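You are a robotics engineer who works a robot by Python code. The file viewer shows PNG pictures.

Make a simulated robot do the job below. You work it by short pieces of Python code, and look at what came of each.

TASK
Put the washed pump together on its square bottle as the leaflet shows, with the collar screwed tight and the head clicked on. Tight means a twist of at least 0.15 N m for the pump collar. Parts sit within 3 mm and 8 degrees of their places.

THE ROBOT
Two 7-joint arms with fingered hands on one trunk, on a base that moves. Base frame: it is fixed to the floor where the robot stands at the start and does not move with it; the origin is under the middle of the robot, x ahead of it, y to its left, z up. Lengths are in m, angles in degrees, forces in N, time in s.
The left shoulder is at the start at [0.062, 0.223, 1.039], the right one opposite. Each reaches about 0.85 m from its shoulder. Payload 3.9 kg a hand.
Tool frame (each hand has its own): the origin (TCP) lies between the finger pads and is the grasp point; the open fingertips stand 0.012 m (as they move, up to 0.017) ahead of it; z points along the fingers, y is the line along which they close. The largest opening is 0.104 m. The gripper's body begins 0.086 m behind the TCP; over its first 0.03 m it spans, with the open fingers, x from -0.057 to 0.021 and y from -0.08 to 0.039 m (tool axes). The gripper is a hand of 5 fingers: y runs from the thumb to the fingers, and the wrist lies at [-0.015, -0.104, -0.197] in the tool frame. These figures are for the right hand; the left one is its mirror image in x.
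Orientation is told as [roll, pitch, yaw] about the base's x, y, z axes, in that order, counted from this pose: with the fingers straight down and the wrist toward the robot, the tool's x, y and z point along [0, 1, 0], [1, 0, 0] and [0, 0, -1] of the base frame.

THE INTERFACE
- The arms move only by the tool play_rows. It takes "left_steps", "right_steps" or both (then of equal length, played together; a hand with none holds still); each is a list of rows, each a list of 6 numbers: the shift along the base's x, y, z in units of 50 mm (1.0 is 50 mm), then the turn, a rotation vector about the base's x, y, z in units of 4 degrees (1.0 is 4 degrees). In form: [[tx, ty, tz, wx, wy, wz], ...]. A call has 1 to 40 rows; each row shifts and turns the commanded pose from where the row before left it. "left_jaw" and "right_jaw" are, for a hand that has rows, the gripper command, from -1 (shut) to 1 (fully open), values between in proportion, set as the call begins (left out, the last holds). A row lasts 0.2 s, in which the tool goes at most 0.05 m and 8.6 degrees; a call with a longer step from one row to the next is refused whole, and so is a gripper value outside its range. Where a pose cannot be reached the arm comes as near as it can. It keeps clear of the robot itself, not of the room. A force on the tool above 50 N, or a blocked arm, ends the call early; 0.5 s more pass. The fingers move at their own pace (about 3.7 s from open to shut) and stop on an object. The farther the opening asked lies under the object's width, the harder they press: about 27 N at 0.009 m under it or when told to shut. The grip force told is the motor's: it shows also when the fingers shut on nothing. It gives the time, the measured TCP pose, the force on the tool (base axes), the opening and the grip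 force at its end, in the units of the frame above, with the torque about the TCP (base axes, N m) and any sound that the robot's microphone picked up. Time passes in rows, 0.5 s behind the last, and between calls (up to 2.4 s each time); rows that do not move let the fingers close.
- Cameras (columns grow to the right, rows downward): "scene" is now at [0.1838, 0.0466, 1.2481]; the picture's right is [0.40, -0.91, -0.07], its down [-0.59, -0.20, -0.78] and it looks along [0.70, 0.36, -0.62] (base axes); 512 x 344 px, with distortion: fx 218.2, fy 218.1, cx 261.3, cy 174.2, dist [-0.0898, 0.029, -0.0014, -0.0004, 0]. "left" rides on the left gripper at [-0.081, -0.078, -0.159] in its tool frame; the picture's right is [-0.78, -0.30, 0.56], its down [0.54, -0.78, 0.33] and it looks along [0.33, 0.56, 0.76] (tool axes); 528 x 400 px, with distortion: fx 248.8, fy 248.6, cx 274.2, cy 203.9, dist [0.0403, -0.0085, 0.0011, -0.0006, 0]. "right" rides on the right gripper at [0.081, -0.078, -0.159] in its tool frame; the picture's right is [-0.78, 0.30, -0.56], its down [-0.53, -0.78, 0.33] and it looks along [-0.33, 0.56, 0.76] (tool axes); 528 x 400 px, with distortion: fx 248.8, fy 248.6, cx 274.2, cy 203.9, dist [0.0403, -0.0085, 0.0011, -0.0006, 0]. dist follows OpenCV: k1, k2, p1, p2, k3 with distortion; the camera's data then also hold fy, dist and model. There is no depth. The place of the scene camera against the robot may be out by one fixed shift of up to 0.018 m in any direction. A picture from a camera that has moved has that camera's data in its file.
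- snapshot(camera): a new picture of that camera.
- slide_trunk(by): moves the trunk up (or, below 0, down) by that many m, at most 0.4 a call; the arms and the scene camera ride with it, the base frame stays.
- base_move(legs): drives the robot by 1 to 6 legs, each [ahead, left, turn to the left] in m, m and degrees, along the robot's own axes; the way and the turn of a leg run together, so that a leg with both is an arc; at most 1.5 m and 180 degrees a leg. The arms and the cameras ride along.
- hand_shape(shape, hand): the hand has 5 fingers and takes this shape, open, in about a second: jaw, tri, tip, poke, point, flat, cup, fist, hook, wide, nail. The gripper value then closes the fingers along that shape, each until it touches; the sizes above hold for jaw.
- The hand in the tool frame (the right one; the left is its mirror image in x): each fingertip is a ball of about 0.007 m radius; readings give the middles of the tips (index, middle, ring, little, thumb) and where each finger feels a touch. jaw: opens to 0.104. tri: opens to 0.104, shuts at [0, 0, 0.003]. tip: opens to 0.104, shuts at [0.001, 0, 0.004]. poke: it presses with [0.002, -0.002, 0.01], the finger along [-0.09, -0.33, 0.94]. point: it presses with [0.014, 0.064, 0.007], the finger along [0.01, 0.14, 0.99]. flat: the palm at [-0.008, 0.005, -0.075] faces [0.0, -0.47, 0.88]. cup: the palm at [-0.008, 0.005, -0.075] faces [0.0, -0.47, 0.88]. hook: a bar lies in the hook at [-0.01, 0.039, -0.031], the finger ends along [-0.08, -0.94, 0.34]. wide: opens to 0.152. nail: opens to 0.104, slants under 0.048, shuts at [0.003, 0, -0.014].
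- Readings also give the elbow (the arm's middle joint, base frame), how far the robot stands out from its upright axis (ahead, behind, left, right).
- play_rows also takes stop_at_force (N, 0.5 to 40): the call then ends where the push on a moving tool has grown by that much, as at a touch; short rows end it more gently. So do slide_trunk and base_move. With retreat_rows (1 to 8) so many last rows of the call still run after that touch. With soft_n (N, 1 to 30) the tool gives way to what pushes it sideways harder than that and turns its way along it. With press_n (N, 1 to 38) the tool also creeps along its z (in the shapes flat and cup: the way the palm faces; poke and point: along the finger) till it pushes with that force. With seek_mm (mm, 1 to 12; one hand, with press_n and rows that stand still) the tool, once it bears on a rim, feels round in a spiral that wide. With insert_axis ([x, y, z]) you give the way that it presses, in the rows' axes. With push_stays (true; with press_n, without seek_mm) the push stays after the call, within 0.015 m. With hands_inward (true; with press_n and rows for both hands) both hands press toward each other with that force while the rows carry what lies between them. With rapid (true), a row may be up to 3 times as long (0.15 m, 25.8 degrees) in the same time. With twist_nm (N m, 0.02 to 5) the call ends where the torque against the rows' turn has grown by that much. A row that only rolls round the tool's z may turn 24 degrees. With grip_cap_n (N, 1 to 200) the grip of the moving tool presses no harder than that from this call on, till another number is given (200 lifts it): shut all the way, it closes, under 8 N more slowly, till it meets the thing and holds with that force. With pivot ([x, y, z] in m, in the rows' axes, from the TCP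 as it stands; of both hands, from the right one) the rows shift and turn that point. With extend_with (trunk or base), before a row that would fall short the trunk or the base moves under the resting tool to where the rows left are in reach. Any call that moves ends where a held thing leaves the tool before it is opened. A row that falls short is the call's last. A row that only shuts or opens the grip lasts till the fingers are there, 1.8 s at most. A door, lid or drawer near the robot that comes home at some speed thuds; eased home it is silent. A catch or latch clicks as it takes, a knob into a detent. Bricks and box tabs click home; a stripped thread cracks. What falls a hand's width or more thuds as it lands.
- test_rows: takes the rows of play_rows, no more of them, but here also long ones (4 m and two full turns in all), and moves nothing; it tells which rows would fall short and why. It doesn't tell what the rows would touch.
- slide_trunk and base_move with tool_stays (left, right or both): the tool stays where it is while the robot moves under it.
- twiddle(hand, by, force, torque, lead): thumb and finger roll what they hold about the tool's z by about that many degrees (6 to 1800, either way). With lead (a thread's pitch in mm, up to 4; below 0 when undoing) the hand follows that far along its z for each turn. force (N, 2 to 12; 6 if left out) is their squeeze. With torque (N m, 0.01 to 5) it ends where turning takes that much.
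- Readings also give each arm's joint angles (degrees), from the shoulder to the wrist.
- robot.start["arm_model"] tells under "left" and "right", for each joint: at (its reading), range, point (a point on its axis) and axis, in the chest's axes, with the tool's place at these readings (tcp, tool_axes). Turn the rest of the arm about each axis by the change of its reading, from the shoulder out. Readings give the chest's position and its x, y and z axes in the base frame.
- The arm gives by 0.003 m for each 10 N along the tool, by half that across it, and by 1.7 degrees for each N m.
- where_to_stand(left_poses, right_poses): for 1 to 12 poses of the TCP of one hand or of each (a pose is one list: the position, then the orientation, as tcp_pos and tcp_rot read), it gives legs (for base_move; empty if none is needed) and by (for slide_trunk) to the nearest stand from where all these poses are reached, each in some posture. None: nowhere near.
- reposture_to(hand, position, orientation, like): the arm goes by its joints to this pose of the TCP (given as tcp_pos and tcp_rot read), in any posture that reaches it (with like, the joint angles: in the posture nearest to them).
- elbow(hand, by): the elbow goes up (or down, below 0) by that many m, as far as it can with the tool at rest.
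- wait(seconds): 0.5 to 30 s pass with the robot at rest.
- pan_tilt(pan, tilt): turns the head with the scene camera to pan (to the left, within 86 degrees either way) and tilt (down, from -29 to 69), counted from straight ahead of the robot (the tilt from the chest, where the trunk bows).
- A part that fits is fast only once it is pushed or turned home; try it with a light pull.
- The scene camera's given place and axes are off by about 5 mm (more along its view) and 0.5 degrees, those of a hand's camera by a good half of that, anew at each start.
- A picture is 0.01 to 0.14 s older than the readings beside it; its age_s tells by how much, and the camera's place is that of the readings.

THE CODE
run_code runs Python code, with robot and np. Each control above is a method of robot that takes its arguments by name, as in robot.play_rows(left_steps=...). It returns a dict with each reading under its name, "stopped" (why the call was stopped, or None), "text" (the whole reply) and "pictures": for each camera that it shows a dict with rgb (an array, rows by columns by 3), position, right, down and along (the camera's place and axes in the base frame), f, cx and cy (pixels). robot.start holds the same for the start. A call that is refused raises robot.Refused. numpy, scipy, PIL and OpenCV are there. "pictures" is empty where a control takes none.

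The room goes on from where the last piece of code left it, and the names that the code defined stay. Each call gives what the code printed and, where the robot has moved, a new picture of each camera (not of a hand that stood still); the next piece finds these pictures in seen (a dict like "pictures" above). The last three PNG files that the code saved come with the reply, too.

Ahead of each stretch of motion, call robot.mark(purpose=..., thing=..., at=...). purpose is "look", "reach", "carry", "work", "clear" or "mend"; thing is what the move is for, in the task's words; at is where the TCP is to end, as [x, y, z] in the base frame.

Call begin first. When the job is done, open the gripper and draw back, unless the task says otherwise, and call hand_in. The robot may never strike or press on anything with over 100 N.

Request:
begin()

```text
The code runs in /workdir/runs/start0.
t: 0.0
left_tcp_pos: [0.4176, 0.2804, 1.1282]
left_tcp_rot: [-0.2, -0.1, 0.1]
left_wrist_force: [0.1, 0.6, 0.4]
left_moment: [0.02, -0.01, 0.03]
left_opening: 0.1037
left_grasp_force: 0.2
left_shape: jaw
left_fingertips: [[-0.0064, 0.0581, 0.0025], [0.0107, 0.0596, 0.0032], [0.0282, 0.0601, 0.0004], [0.0435, 0.0573, -0.0182], [0.0002, -0.0595, 0.0019]]
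left_joint angles: [4.7, 124.4, 44.7, 111.7, 111.8, -78.1, 43.6]
left_elbow: [0.0954, 0.4843, 1.2331]
right_tcp_pos: [0.4343, -0.0402, 1.1669]
right_tcp_rot: [-0.2, 0.1, 0.1]
right_wrist_force: [-0.2, -0.3, -0.7]
right_moment: [-0.01, -0.03, 0.0]
right_opening: 0.1036
right_grasp_force: 0.1
right_shape: jaw
right_fingertips: [[0.0056, 0.0572, 0.0027], [-0.0108, 0.0592, 0.0043], [-0.0281, 0.0593, -0.0001], [-0.0428, 0.0572, -0.0192], [-0.0005, -0.0593, 0.0018]]
right_joint angles: [149.0, 23.9, -87.2, 95.7, -78.7, 96.3, -107.3]
right_elbow: [0.2623, -0.3367, 1.271]
trunk travel left (down, up): [-0.165, 0.227]
robot x, y, heading: [0.0032, -0.0019, 0.1]
stands out: [0.511, 0.428, 0.566, 0.398]
chest position: [0.025, 0.0008, 1.0465]
chest axes: [[0.9831, -0.0002, -0.1832], [0.0, 1.0, -0.0011], [0.1832, 0.0011, 0.9831]]
head pan, tilt: [24.3, 28.7]
at 0 s; pictures: scene, right, left
```

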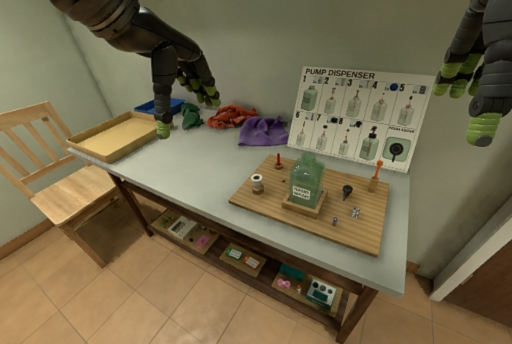

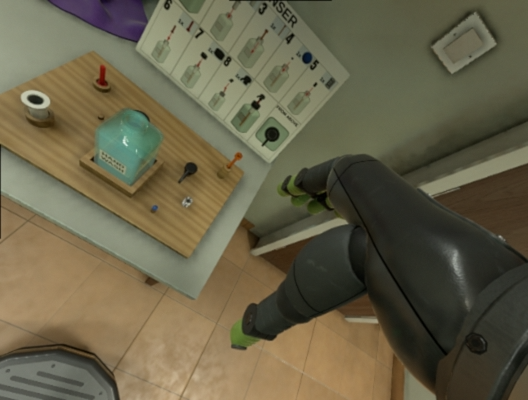

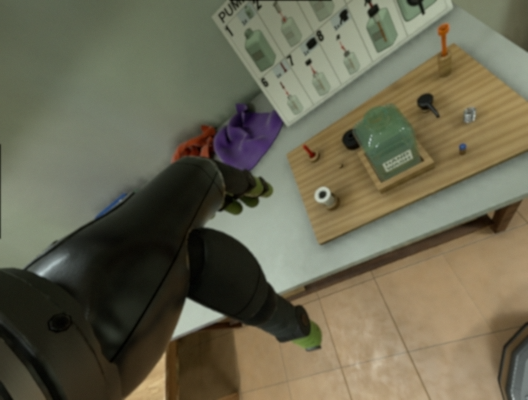

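```python
from PIL import Image
import cv2, json
print(robot.start.keys())
P=robot.start['pictures']
for k,v in P.items():
    print(k,{a:(b if a!='rgb' else b.shape) for a,b in v.items()})
def crop(p,box,s,name):
    im=Image.fromarray(p['rgb'] if isinstance(p,dict) else p).crop(box)
    im=im.resize((int(im.width*s),int(im.height*s)),Image.BICUBIC); im.save(name)
crop(P['scene'],(280,55,440,185),7,'a.png')
crop(P['scene'],(220,140,400,265),6,'b.png')
crop(P['right'],(0,0,360,260),3.5,'c.png')
print(robot.start['arm_model'])
```

```text
dict_keys(['stopped', 'text', 't', 'left_tcp_pos', 'left_tcp_rot', 'left_wrist_force', 'left_moment', 'left_opening', 'left_grasp_force', 'left_shape', 'left_fingertips', 'left_joint angles', 'left_elbow', 'right_tcp_pos', 'right_tcp_rot', 'right_wrist_force', 'right_moment', 'right_opening', 'right_grasp_force', 'right_shape', 'right_fingertips', 'right_joint angles', 'right_elbow', 'trunk travel left (down, up)', 'robot x, y, heading', 'stands out', 'chest position', 'chest axes', 'head pan, tilt', 'pictures', 'arm_model'])
scene {'position': array([0.1838, 0.0466, 1.2481]), 'right': array([ 0.4046, -0.9114, -0.0744]), 'down': array([-0.5912, -0.1986, -0.7817]), 'along': array([ 0.6977,  0.3603, -0.6192]), 'f': 218.2, 'cx': 261.3, 'cy': 174.2, 'fy': 218.1, 'dist': array([-0.0898,  0.029 , -0.0014, -0.0004,  0.    ]), 'model': 'radial', 'age_s': 0.021, 'rgb': (344, 512, 3)}
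right {'position': array([0.357 , 0.0411, 1.3271]), 'right': array([ 0.2967, -0.7755,  0.5573]), 'down': array([-0.7781, -0.5347, -0.3297]), 'along': array([ 0.5536, -0.3357, -0.7621]), 'f': 248.8, 'cx': 274.2, 'cy': 203.9, 'fy': 248.6, 'dist': array([ 0.0403, -0.0085,  0.0011, -0.0006,  0.    ]), 'model': 'radial', 'age_s': 0.05, 'rgb': (400, 528, 3)}
left {'position': array([0.3398, 0.1996, 1.2876]), 'right': array([-0.2969, -0.7767, -0.5555]), 'down': array([-0.7765,  0.5351, -0.333 ]), 'along': array([ 0.5559,  0.3324, -0.7619]), 'f': 248.8, 'cx': 274.2, 'cy': 203.9, 'fy': 248.6, 'dist': array([ 0.0403, -0.0085,  0.0011, -0.0006,  0.    ]), 'model': 'radial', 'age_s': 0.03, 'rgb': (400, 528, 3)}
{'left': {'at': [4.71, 124.38, 44.65, 111.69, 111.78, -78.07, 43.6], 'range': [[-66.0, 170.0], [-23.0, 147.0], [-147.0, 147.0], [2.0, 144.0], [-164.0, 164.0], [-115.0, 115.0], [-172.0, 172.0]], 'point': [[0.0388, 0.1524, 0.0006], [0.0388, 0.2219, 0.0007], [0.0342, 0.3029, 0.0561], [0.0366, 0.4841, 0.1981], [0.1017, 0.4313, 0.2504], [0.2316, 0.2927, 0.3292], [0.2722, 0.2927, 0.2921]], 'axis': [[0.0002, -1.0, -0.0011], [0.9965, 0.0001, 0.0831], [0.0471, -0.8247, -0.5636], [0.7491, 0.4024, -0.5263], [-0.6314, 0.6741, -0.3833], [-0.4641, -0.7245, -0.5095], [-0.7383, -0.0014, 0.6745]], 'slides': [False, False, False, False, False, False, False], 'tcp': [0.3705, 0.278, 0.1545], 'tool_axes': [[-0.0014, 1.0, 0.0006], [0.983, 0.0013, 0.1837], [0.1837, 0.0008, -0.983]]}, 'right': {'at': [149.01, 23.87, -87.23, 95.68, -78.73, 96.28, -107.3], 'range': [[-66.0, 170.0], [-23.0, 147.0], [-147.0, 147.0], [2.0, 144.0], [-164.0, 164.0], [-115.0, 115.0], [-172.0, 172.0]], 'point': [[0.0389, -0.1547, 0.0003], [0.0389, -0.2242, 0.0002], [0.0851, -0.2641, 0.0773], [0.1963, -0.3388, 0.2645], [0.2175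, -0.2532, 0.3092], [0.2419, -0.0582, 0.3695], [0.2825, -0.0581, 0.3323]], 'axis': [[0.0002, -1.0, -0.0011], [0.8578, 0.0007, -0.5141], [0.4702, -0.4055, 0.7839], [-0.8668, -0.0449, 0.4966], [0.1188, 0.9487, 0.2931], [-0.6444, 0.2982, -0.7041], [0.7379, 0.0009, -0.6749]], 'slides': [False, False, False, False, False, False, False], 'tcp': [0.3807, -0.0429, 0.1947], 'tool_axes': [[-0.0001, 1.0, 0.0012], [0.9831, -0.0001, 0.1831], [0.1831, 0.0012, -0.9831]]}}
at 0 s; pictures: a.png, b.png, c.png
```

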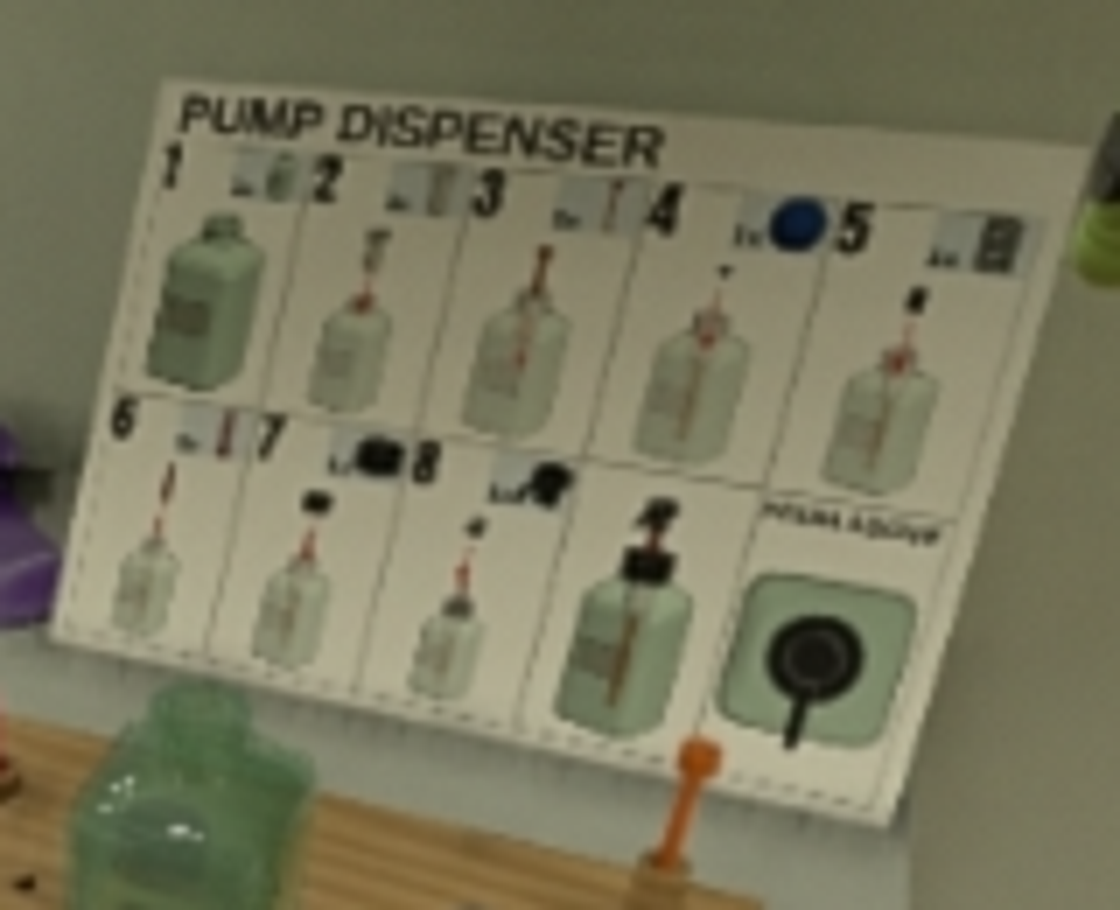

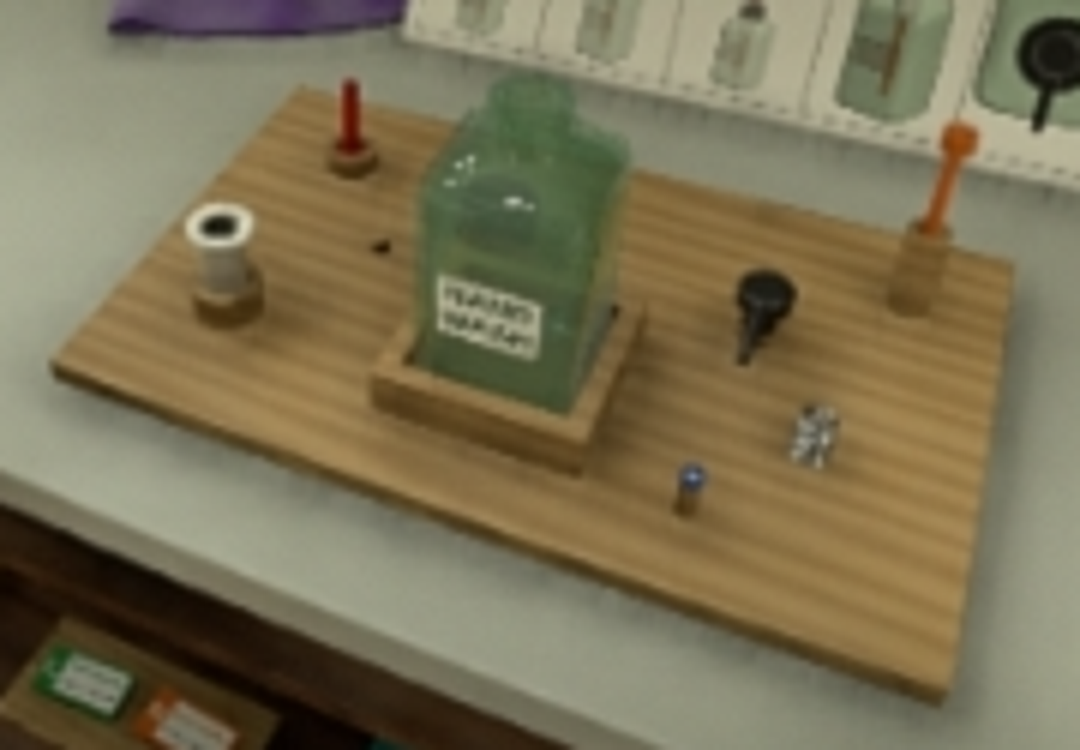

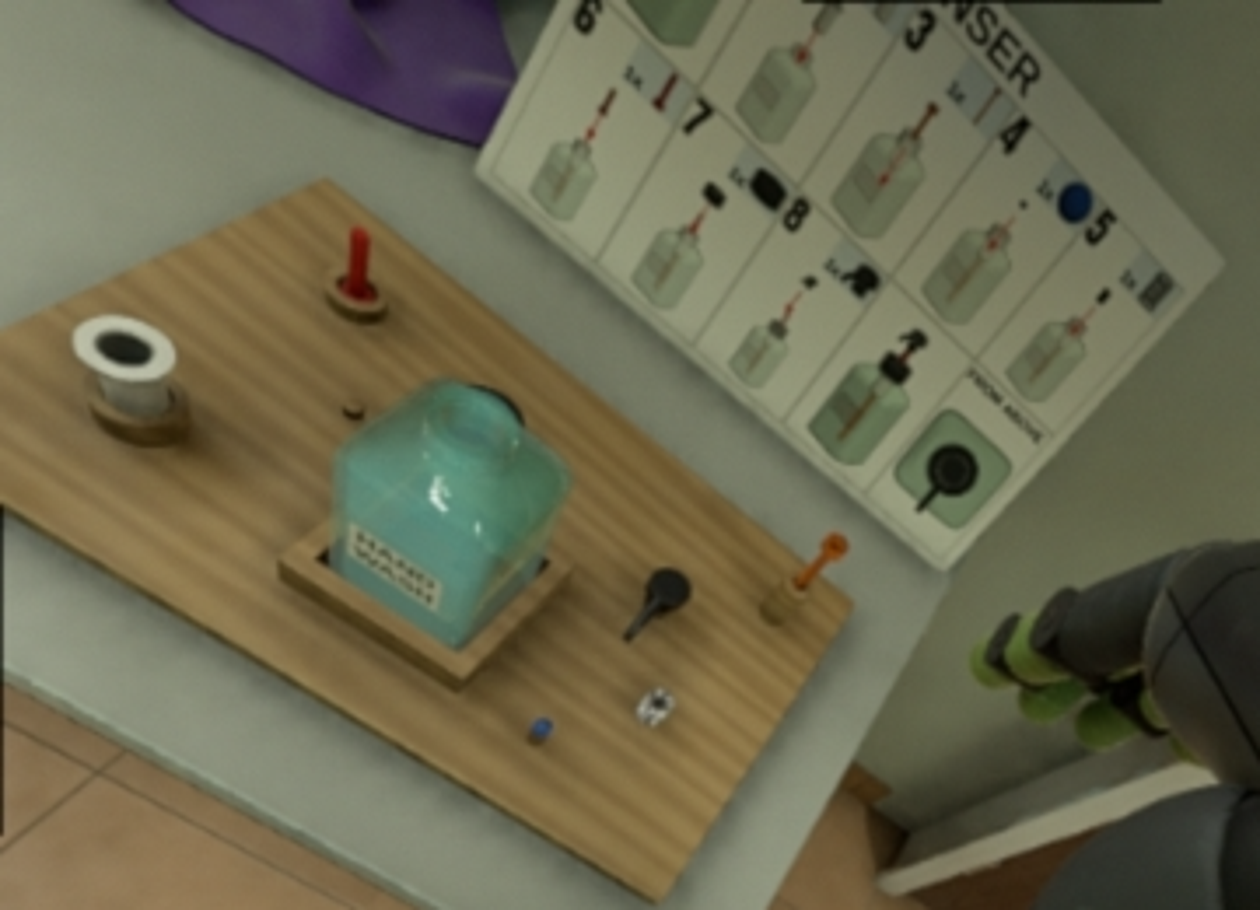

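```python
def snap(cam,n=1):
    ps=[robot.snapshot(camera=cam)['pictures'][cam] for i in range(n)]
    p=dict(ps[-1]); p['rgb']=np.mean([q['rgb'].astype(float) for q in ps],0).round().astype(np.uint8)
    return p
S0=snap('scene',8);R0=snap('right',8);L0=snap('left',8)
crop(L0,(200,0,528,250),4,'a.png')
crop(R0,(130,0,355,170),6,'b.png')
crop(S0,(280,55,440,185),8,'c.png')
print(S0['position'],R0['position'],L0['position'])
print(robot.snapshot(camera='scene')['text'])
```

```text
[0.1838 0.0466 1.2481] [0.357  0.0411 1.3271] [0.3398 0.1996 1.2876]
taken
at 0 s; pictures: a.png, b.png, c.png
```

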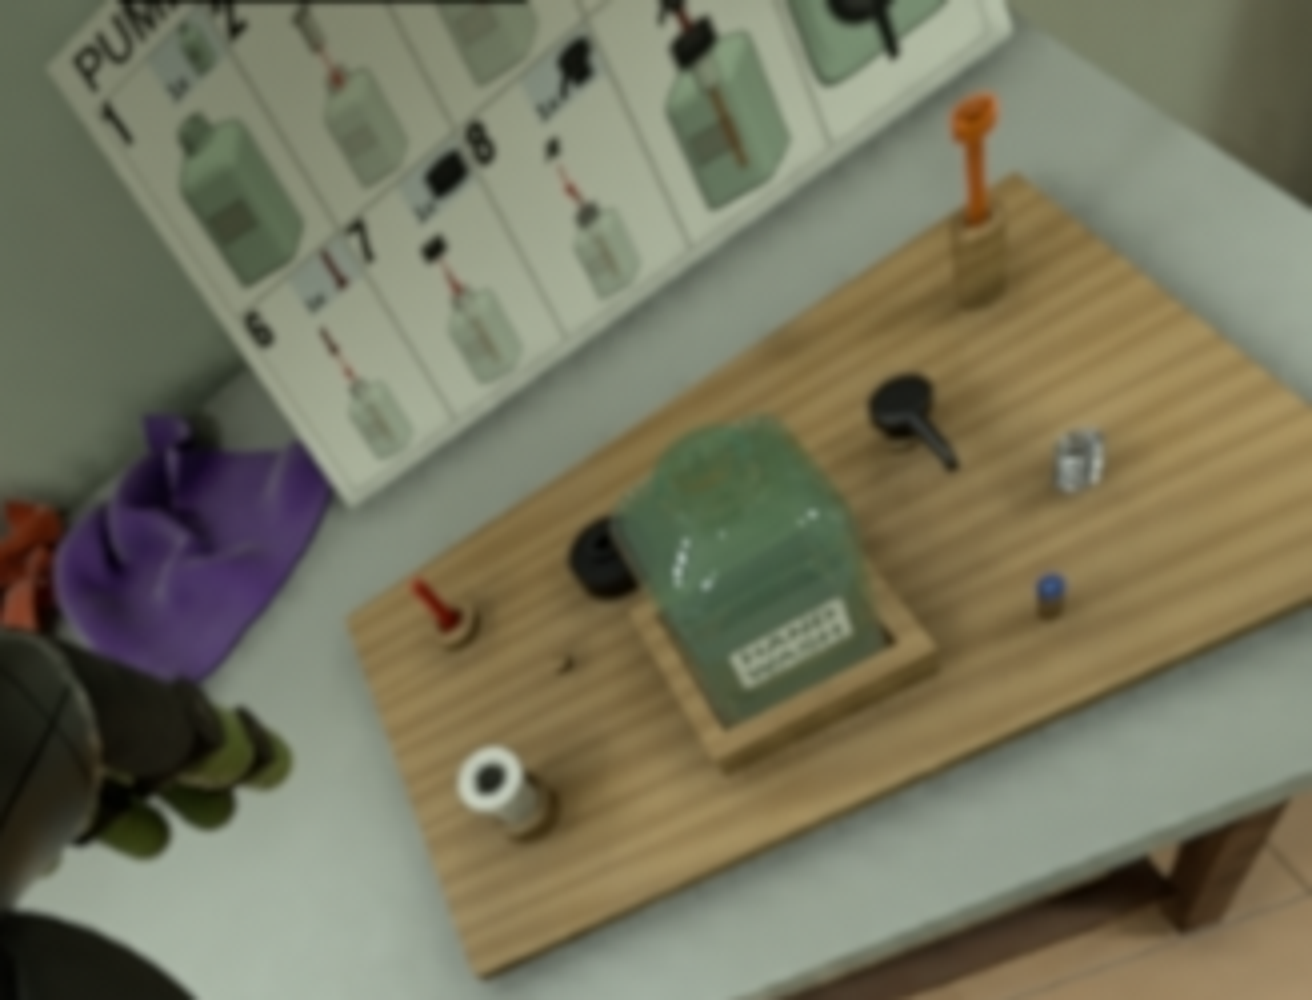

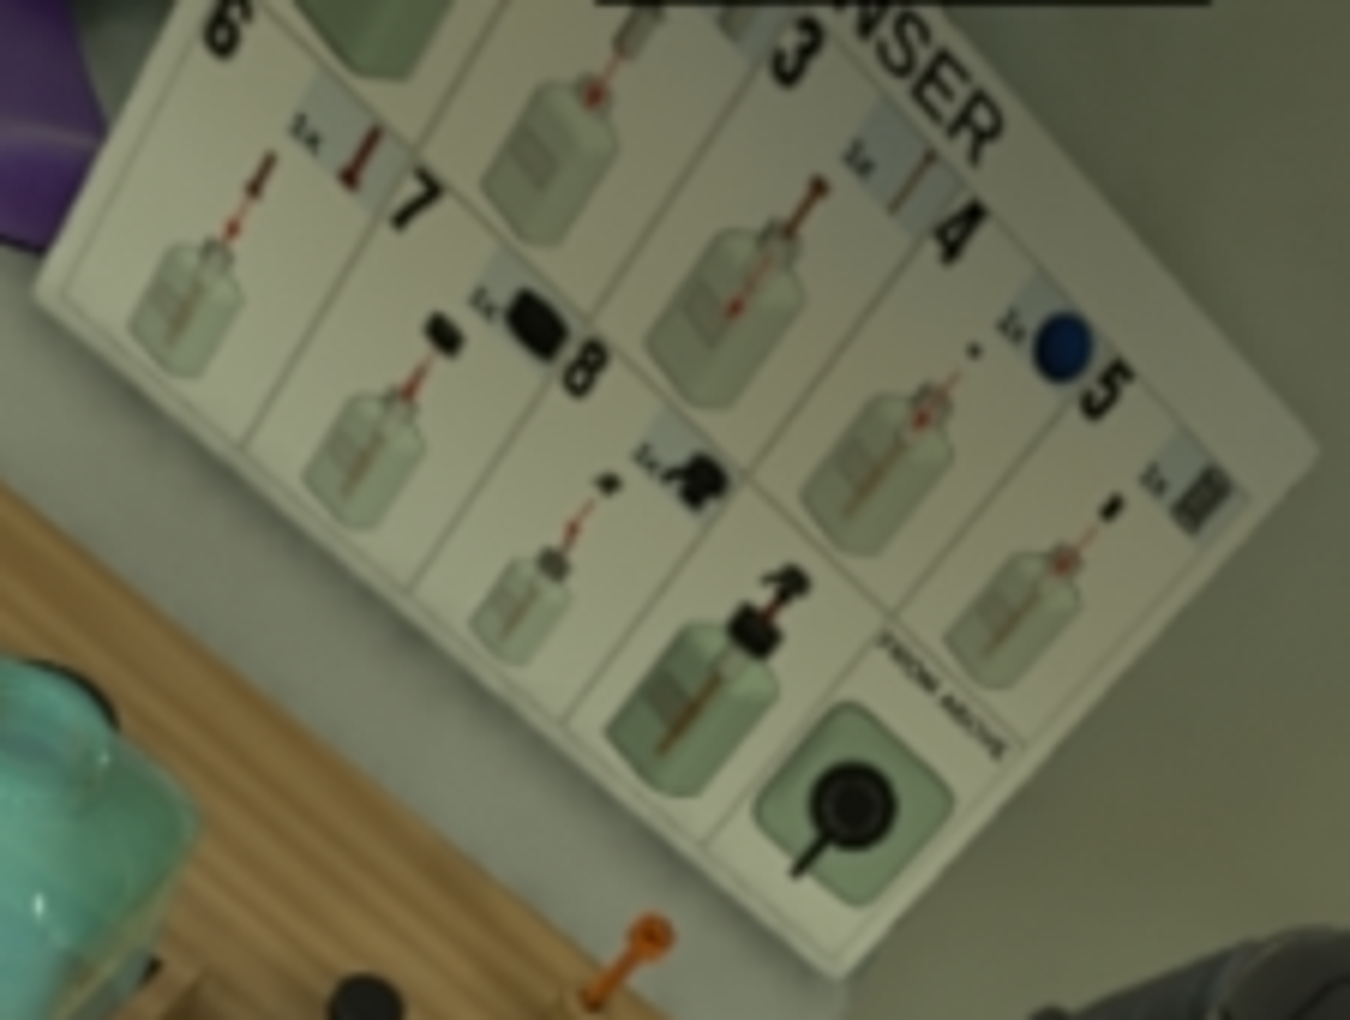

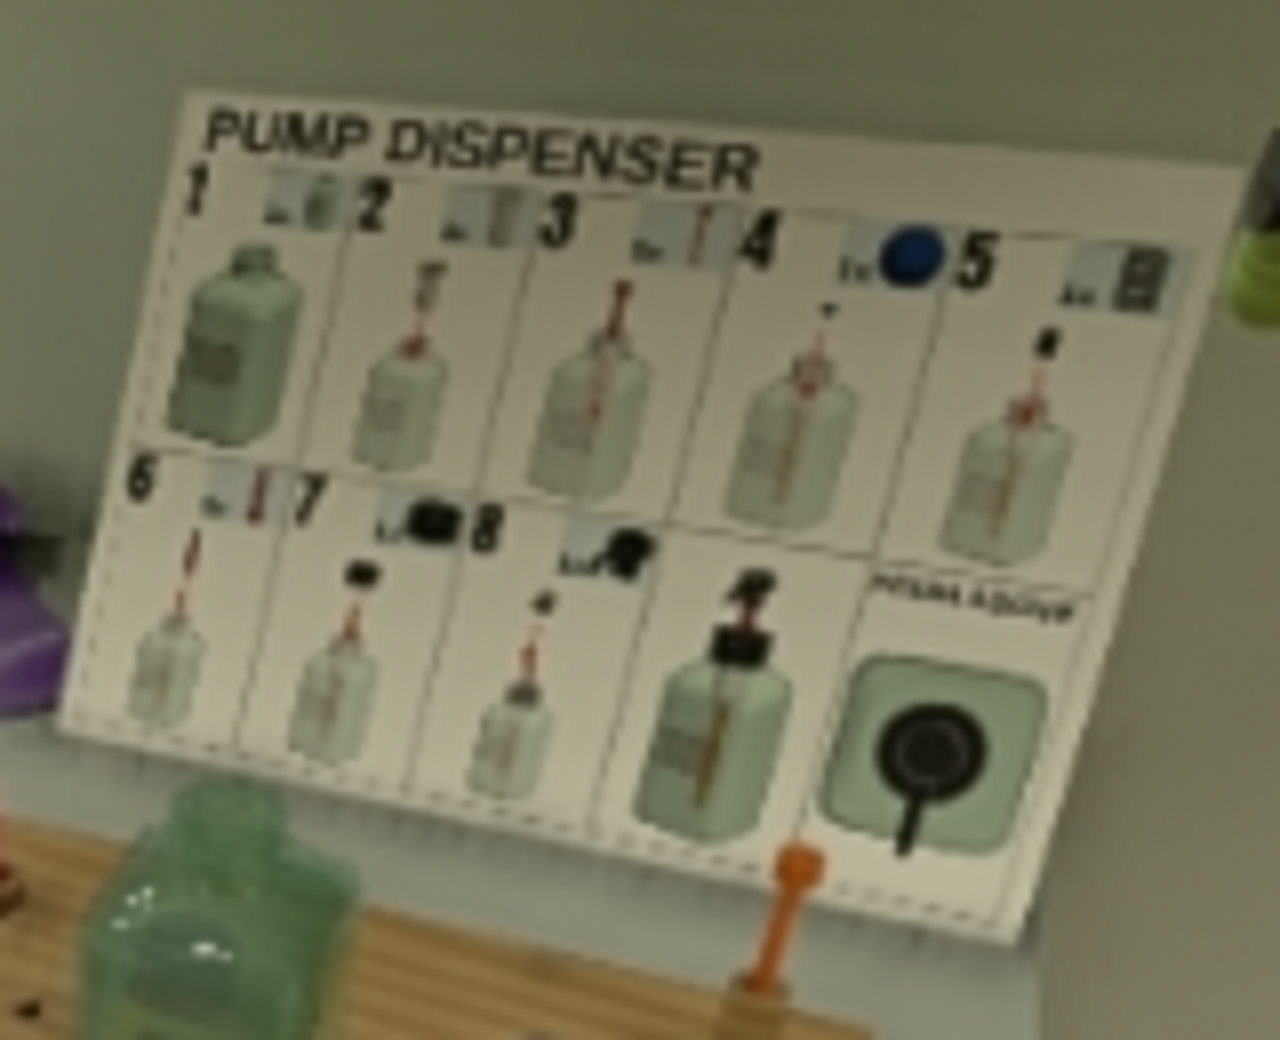

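```python
from PIL import ImageDraw
def K(p): return np.array([[p['f'],0,p['cx']],[0,p['fy'],p['cy']],[0,0,1.]])
def Rm(p):
    M=np.stack([p['right'],p['down'],p['along']],1); u,s,vt=np.linalg.svd(M); return u@vt
def ray(p,uv):
    n=cv2.undistortPointsIter(np.array([[uv]],float),K(p),np.array(p['dist']),None,None,(3,50,1e-9))[0,0]
    d=Rm(p)@np.array([n[0],n[1],1]); return np.array(p['position'],float),d/np.linalg.norm(d)
def proj(p,X):
    X=np.atleast_2d(np.array(X,float)); Xc=(X-p['position'])@Rm(p)
    return cv2.projectPoints(Xc,np.zeros(3),np.zeros(3),K(p),np.array(p['dist']))[0][:,0]
def tri(obs):
    A=np.zeros((3,3));b=np.zeros(3)
    for p,uv in obs:
        o,d=ray(p,uv);M=np.eye(3)-np.outer(d,d);A+=M;b+=M@o
    X=np.linalg.solve(A,b)
    return X,[np.round(proj(p,X)[0]-uv,1) for p,uv in obs]
def atz(p,uv,z):
    o,d=ray(p,uv);return o+d*(z-o[2])/d[2]
def zoom(p,box,s,name=None,pts=None,step=10,gain=1,lines=None,gamma=1):
    rgb=p['rgb']
    if gain!=1 or gamma!=1: rgb=(255*np.clip(rgb/255.*gain,0,1)**gamma).astype(np.uint8)
    box=[int(b) for b in box]
    im=Image.fromarray(rgb).crop(box); im=im.resize((int(im.width*s),int(im.height*s)),Image.BICUBIC)
    d=ImageDraw.Draw(im)
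    f=lambda u,v:((u-box[0]+.5)*s,(v-box[1]+.5)*s)
    for u in range((box[0]//step+1)*step,box[2],step):
        x,_=f(u,0); d.line([x,0,x,8],fill='yellow'); d.text((x+2,8),str(u),fill='yellow')
        for v in range((box[1]//step+1)*step,box[3],step):
            x,y=f(u,v); d.rectangle([x-.5,y-.5,x+.5,y+.5],fill='cyan')
    for v in range((box[1]//step+1)*step,box[3],step):
        _,y=f(0,v); d.line([0,y,8,y],fill='yellow'); d.text((10,y-5),str(v),fill='yellow')
    if pts is not None:
        for u,v in pts:
            x,y=f(u,v); d.line([x-4,y,x+4,y],fill='magenta'); d.line([x,y-4,x,y+4],fill='magenta')
    if lines is not None:
        for L in lines: d.line([f(u,v) for u,v in L],fill='magenta')
    if name: im.save(name)
    return im
np.set_printoptions(precision=4,suppress=True)
zoom(S0,(225,145,395,260),8,'a.png');zoom(R0,(0,40,255,265),5.5,'b.png');zoom(L0,(280,15,528,250),5.5,'c.png')
```

```text
at 0 s; pictures: a.png, b.png, c.png
```

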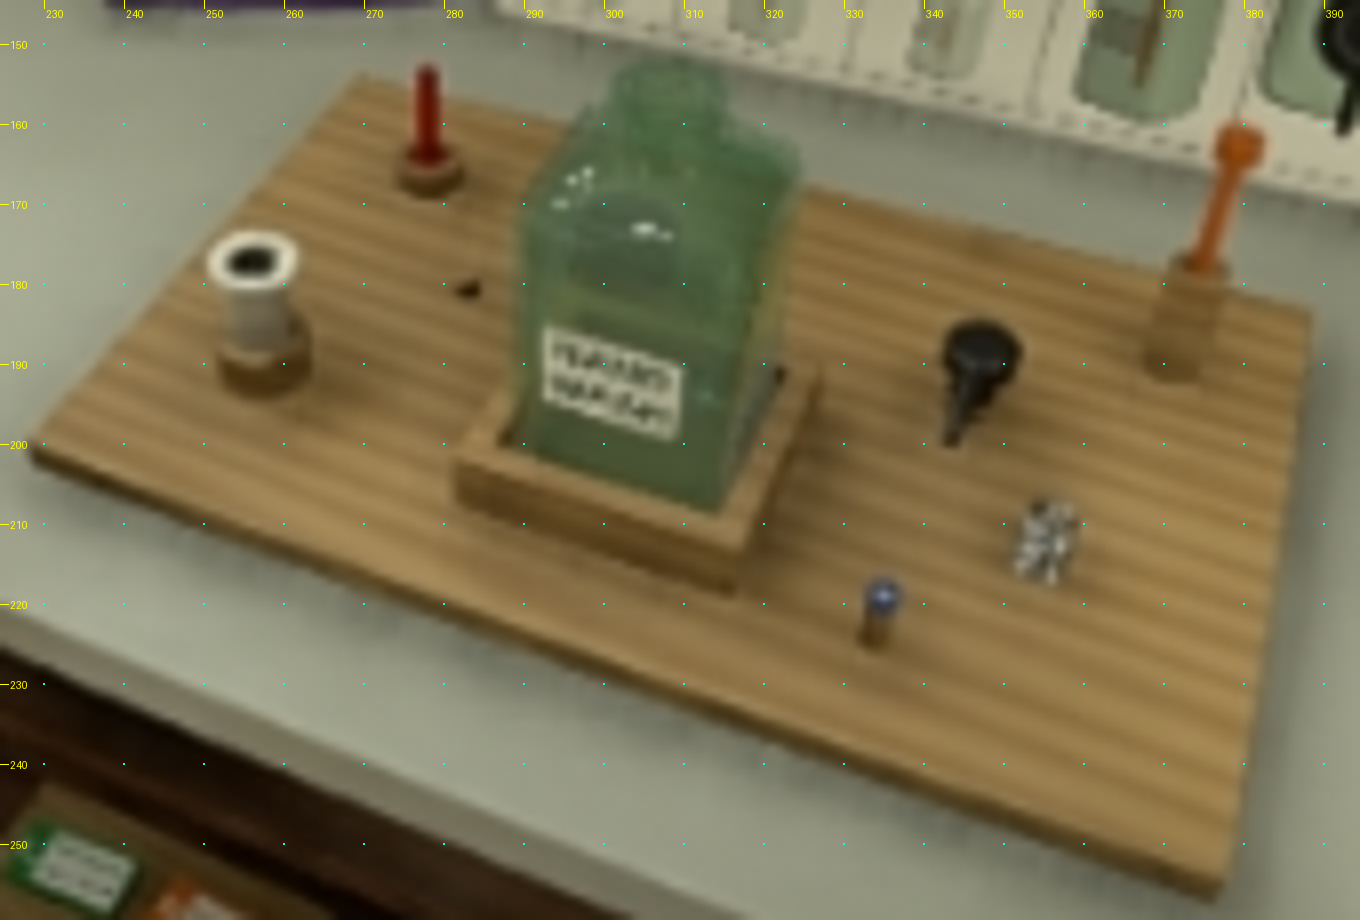

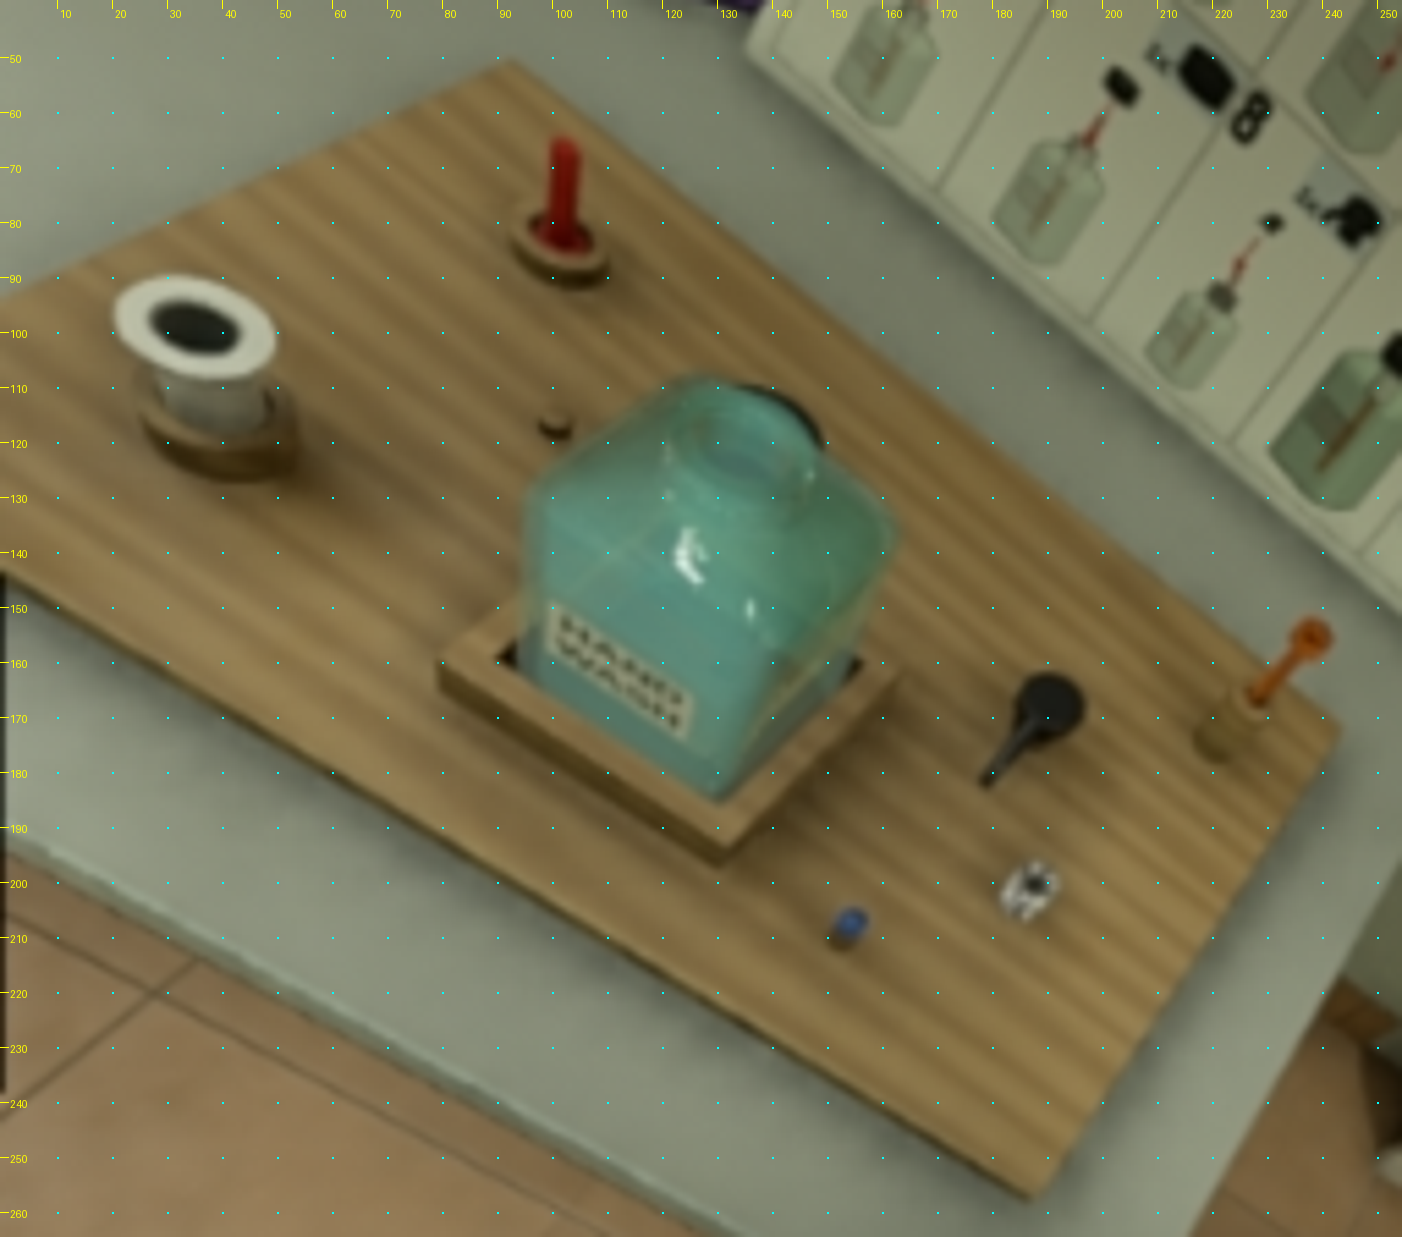

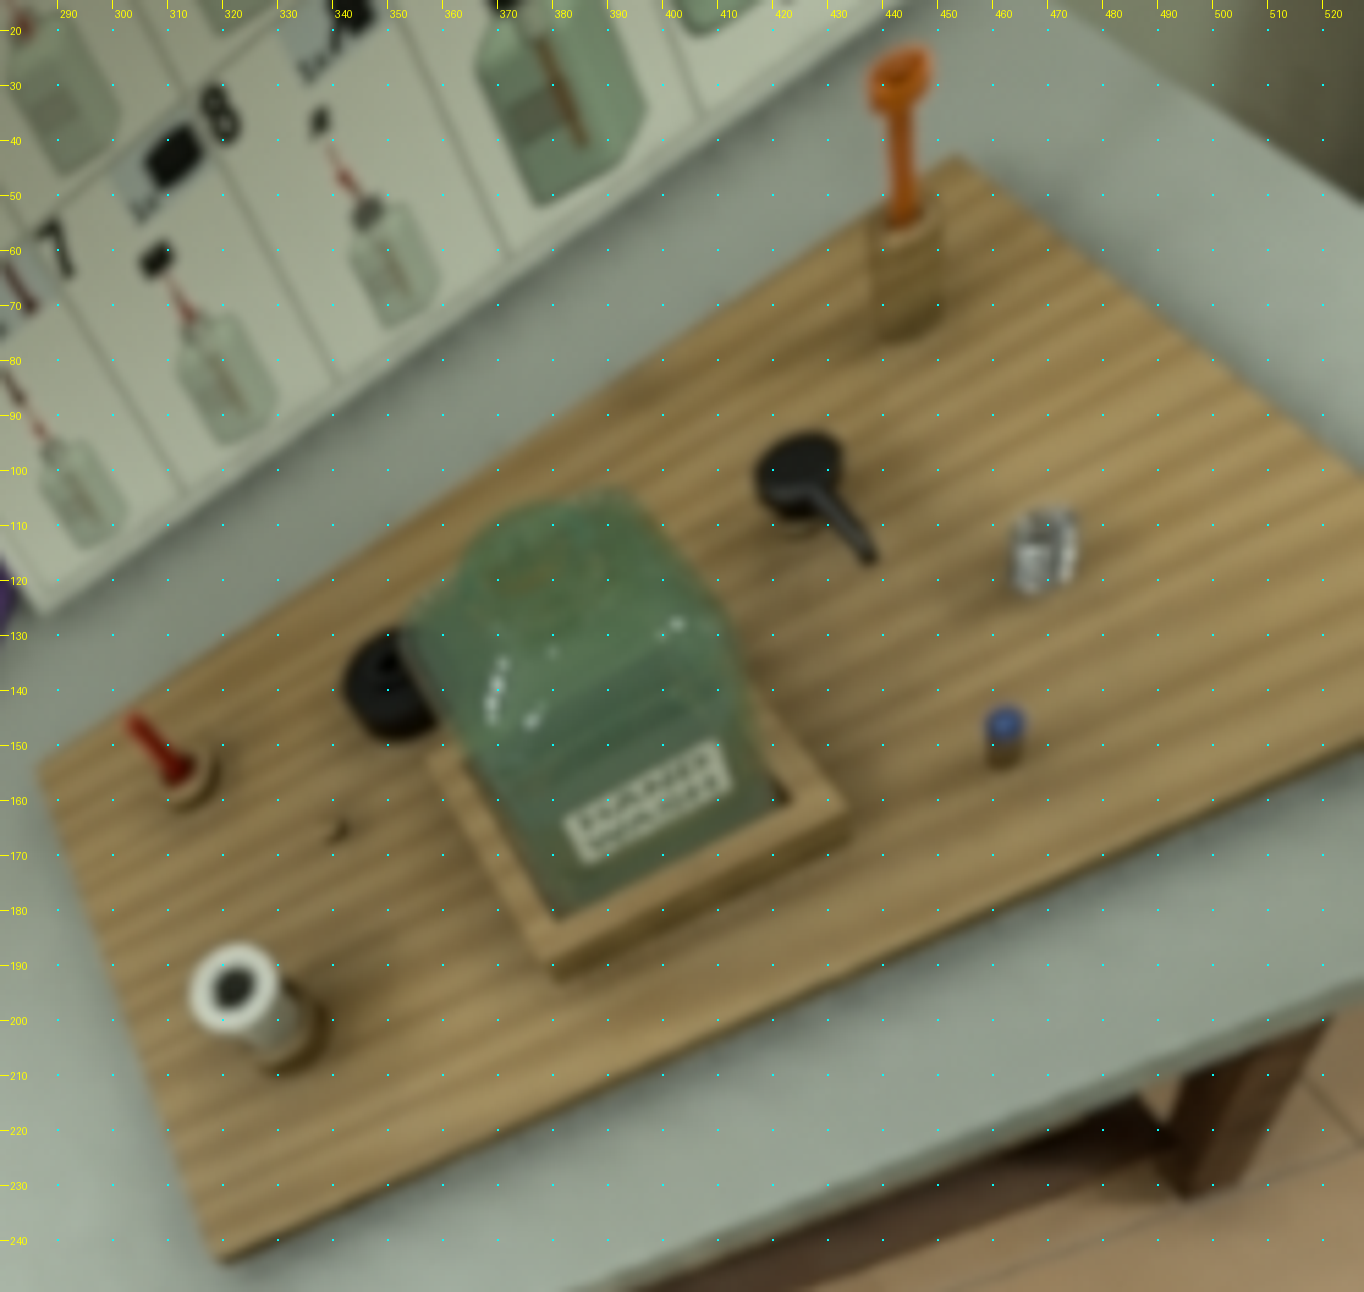

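```python
def zc(box,s): return lambda x,y:(x/s-.5+box[0],y/s-.5+box[1])
s=zc((225,145),8);r=zc((0,40),5.5);l=zc((280,15),5.5)
OBS={
'housing':[(S0,s(253,261)),(R0,r(195,327)),(L0,l(234,987))],
'piston':[(S0,s(428,70)),(R0,r(565,146)),(L0,l(133,719))],
'ball':[(S0,s(883,596)),(R0,r(851,923)),(L0,l(1005,724))],
'tube':[(S0,s(1241,138)),(R0,r(1312,636)),(L0,l(899,68))],
'head':[(S0,s(982,345)),(R0,r(1051,704)),(L0,l(798,465))],
'nozzle':[(S0,s(950,440)),(R0,r(985,781)),(L0,l(869,556))],
'springtop':[(S0,s(1052,517)),(R0,r(1035,884)),(L0,l(1047,527))],
'bFL':[(S0,s(358,72)),(R0,r(512,58)),(L0,l(35,768))],
'bFR':[(S0,s(1314,312)),(R0,r(1343,729)),(L0,l(955,152))],
'bNL':[(S0,s(30,443)),(L0,l(218,1254))],
'bNR':[(S0,s(1222,880)),(R0,r(1034,1190))],
'nNL':[(S0,s(454,460)),(R0,r(437,661)),(L0,l(549,964))],
'nNR':[(S0,s(742,549)),(R0,r(724,845)),(L0,l(850,806))],
'lab_tl':[(S0,s(544,326)),(R0,r(552,601)),(L0,l(562,821))],
'lab_br':[(S0,s(676,440)),(R0,r(686,741)),(L0,l(733,788))],
'leafBL':[(R0,r(744,50)),(L0,l(44,616))],
'dot':[(S0,s(468,288)),(R0,r(556,426)),(L0,l(337,829))],
}
for k,o in OBS.items():
    print(k,*tri(o), tri(o[-2:])[0])
```

```text
housing [0.5963 0.2791 0.8695] [array([-0.9, -0.8]), array([3.3, 1.3]), array([0.4, 1.1])] [0.5888 0.2757 0.8839]
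piston [0.7272 0.2637 0.8707] [array([-0.9, -0.9]), array([2.8, 1.3]), array([0.5, 1.3])] [0.7139 0.2603 0.8876]
ball [0.5476 0.0515 0.8383] [array([-0.4, -0.8]), array([1.5, 0.5]), array([-0. ,  1.5])] [0.5432 0.054  0.8506]
tube [ 0.7082 -0.0256  0.9149] [array([-0.4, -1.4]), array([1.5, 1.1]), array([-0.6,  3. ])] [ 0.6947 -0.019   0.9319]
head [0.6618 0.0387 0.8453] [array([-0.5, -0.9]), array([1.5, 0.6]), array([0. , 1.8])] [0.6528 0.0421 0.8602]
nozzle [0.622  0.0422 0.8369] [array([-0.4, -1. ]), array([1.5, 0.7]), array([-0.2,  1.9])] [0.614  0.0455 0.8529]
springtop [0.5945 0.008  0.8403] [array([-0.3, -0.9]), array([1.3, 0.5]), array([-0.2,  1.9])] [0.5884 0.0116 0.8539]
bFL [0.789  0.3221 0.8191] [array([-0.8, -0.7]), array([2.3, 1. ]), array([0.6, 0.9])] [0.7759 0.3177 0.8347]
bFR [ 0.7609 -0.0757  0.8115] [array([-0.4, -1.2]), array([1.3, 0.8]), array([-0.5,  2.6])] [ 0.7445 -0.0667  0.8335]
bNL [0.5396 0.3444 0.8088] [array([ 0.2, -0.1]), array([-0.1,  0.3])] [0.5396 0.3444 0.8088]
bNR [ 0.5046 -0.0521  0.8051] [array([-1. , -0.3]), array([0.9, 0.6])] [ 0.5046 -0.0521  0.8051]
nNL [0.5556 0.1897 0.8409] [array([-0.5, -0.7]), array([1.9, 0.9]), array([-0.1,  1. ])] [0.5507 0.1888 0.8534]
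nNR [0.5482 0.0954 0.8425] [array([-0.9, -0.9]), array([2.2, 0.9]), array([0. , 1.4])] [0.5425 0.0975 0.8575]
lab_tl [0.5662 0.1643 0.8967] [array([-0.8, -0.6]), array([2.1, 0.7]), array([0.3, 1. ])] [0.5616 0.1645 0.9062]
lab_br [0.5614 0.1201 0.8678] [array([-0.6, -0.8]), array([1.7, 1. ]), array([-0.2,  1.1])] [0.5564 0.1211 0.8795]
leafBL [0.8603 0.2825 0.8269] [array([ 0.1, -0.8]), array([0.5, 0.4])] [0.8603 0.2825 0.8269]
dot [0.6622 0.2236 0.8199] [array([-0.6, -0.8]), array([2.2, 1. ]), array([0.2, 1.2])] [0.6526 0.2215 0.8363]
at 0 s; pictures: none, as the robot has not moved
```

```python
from scipy.spatial.transform import Rotation as Rot
from scipy.optimize import least_squares
S0['cam']='scene';R0['cam']='right';L0['cam']='left'
CAL={c:np.zeros(6) for c in ['scene','right','left']}
def cor(p,cal=None):
    c=(cal or CAL)[p['cam']]; R=Rm(p); q=dict(p)
    q['position']=np.array(p['position'])+R@c[:3]
    R2=R@Rot.from_rotvec(c[3:]).as_matrix()
    q['right'],q['down'],q['along']=R2.T
    return q
def ba(OBS,samez=[('bFL','bFR','bNL','bNR'),('nNL','nNR')],sig=0.35,extra=None):
    names=list(OBS); X0=np.array([tri([(cor(p),uv) for p,uv in OBS[n]])[0] for n in names])
    cams=['scene','right','left']
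    pri={'scene':[.011]*3+[np.radians(.4)]*3,'right':[.002,.002,.003]+[np.radians(.25)]*3,'left':[.002,.002,.003]+[np.radians(.25)]*3}
    def f(x):
        cal={c:x[6*i:6*i+6] for i,c in enumerate(cams)}; X=dict(zip(names,x[18:].reshape(-1,3)))
        res=[cal[c]/pri[c] for c in cams]; cache={}
        for n in names:
            for p,uv in OBS[n]:
                if id(p) not in cache: cache[id(p)]=cor(p,cal)
                res.append((proj(cache[id(p)],X[n])[0]-uv)/sig)
        for g in samez:
            z=np.array([X[n][2] for n in g]); res.append((z-z.mean())/.0003)
        if extra: res.append(extra(cal,X))
        return np.concatenate(res)
    o=least_squares(f,np.concatenate([CAL[c] for c in cams]+[X0.ravel()]),loss='soft_l1',x_scale=.001)
    sd=np.sqrt(np.diag(np.linalg.inv(o.jac.T@o.jac)))
    for i,c in enumerate(cams):
        CAL[c]=o.x[6*i:6*i+6]; print(c,CAL[c][:3]*1000,np.degrees(CAL[c][3:]),'sd',(sd[6*i:6*i+3]*1000).round(1))
    X=dict(zip(names,o.x[18:].reshape(-1,3)))
    for j,n in enumerate(names):
        print(n,X[n],(sd[18+3*j:21+3*j]*1000).round(1),[tuple(np.round(proj(cor(p),X[n])[0]-uv,1).tolist()) for p,uv in OBS[n]])
    return X
X=ba(OBS)
def stretch(p,box):
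    q=dict(p); a=p['rgb'].astype(float); c=a[box[1]:box[3],box[0]:box[2]].reshape(-1,3)
    lo,hi=np.percentile(c,1,0),np.percentile(c,97,0); q['rgb']=(np.clip((a-lo)/(hi-lo),0,1)*255).astype(np.uint8); return q
def row(ims,name):
    W=sum(i.width for i in ims);H=max(i.height for i in ims);o=Image.new('RGB',(W,H));x=0
    for i in ims:o.paste(i,(x,0));x+=i.width
    o.save(name)
row([zoom(stretch(p,b),b,10) for p,b in [(S0,(285,140,330,185)),(R0,(110,100,160,150)),(L0,(352,95,402,145))]],'a.png')
```

```text
scene [-3.0167 -1.9177 -1.2459] [ 0.069  -0.0456 -0.4632] sd [2.6 4.5 3. ]
right [-0.0457  0.4247 -0.5042] [-0.0571  0.1895  0.062 ] sd [1.9 1.7 2.3]
left [-0.1182 -0.3415  0.8105] [-0.3416  0.0287  0.0477] sd [1.8 1.8 2.4]
housing [0.5945 0.2797 0.872 ] [ 6.8  4.5 11. ] [(-0.2, -0.2), (0.1, 0.1), (-0.0, 0.1)]
piston [0.7245 0.2645 0.8735] [10.1  4.4 11.3] [(-0.2, -0.2), (0.1, 0.0), (0.1, 0.2)]
ball [0.5466 0.0528 0.8409] [ 5.6  2.7 11.3] [(0.0, 0.2), (-0.1, -0.2), (0.1, -0.1)]
tube [ 0.7046 -0.0231  0.9195] [9.3 4.1 9.8] [(0.1, -0.3), (0.0, 0.1), (0.0, 0.1)]
head [0.6599 0.0403 0.8485] [ 8.3  3.  11.5] [(0.0, 0.2), (-0.0, -0.3), (0.1, -0.0)]
nozzle [0.6202 0.0437 0.8405] [ 7.3  2.9 11.5] [(0.1, -0.0), (0.0, -0.1), (0.0, 0.1)]
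springtop [0.5931 0.0096 0.8435] [ 6.7  3.5 11.4] [(0.1, 0.2), (-0.1, -0.3), (0.1, -0.0)]
bFL [0.7906 0.3247 0.8167] [11.8  5.8 12.6] [(-0.1, 0.4), (0.1, -0.0), (-0.1, 0.0)]
bFR [ 0.7571 -0.0728  0.8167] [11.   5.5 12.6] [(-0.0, -0.0), (-0.0, -0.0), (0.0, -0.0)]
bNL [0.5341 0.343  0.8167] [ 5.7  6.  12.6] [(0.3, -0.0), (-0.1, 0.1)]
bNR [ 0.5011 -0.0499  0.8167] [ 5.   4.7 12.6] [(-0.1, -0.3), (0.1, 0.3)]
nNL [0.5538 0.19   0.8444] [ 5.8  2.8 11.2] [(0.2, -0.1), (-0.3, 0.2), (-0.1, -0.3)]
nNR [0.5473 0.0966 0.8445] [ 5.6  2.3 11.2] [(-0.4, 0.0), (0.4, 0.2), (-0.1, 0.1)]
lab_tl [0.5652 0.1653 0.8983] [5.8 2.4 9.8] [(-0.1, 0.3), (-0.1, -0.2), (0.1, -0.1)]
lab_br [0.56   0.121  0.8705] [ 5.8  2.2 10.6] [(0.1, 0.1), (-0.2, 0.2), (-0.2, -0.3)]
leafBL [0.8785 0.2884 0.8079] [15.4  5.6 14.3] [(0.0, -0.1), (0.1, 0.1)]
dot [0.6604 0.2243 0.8224] [ 8.6  3.6 12.4] [(0.0, -0.0), (-0.0, 0.1), (-0.1, -0.0)]
at 0 s; pictures: a.png
```

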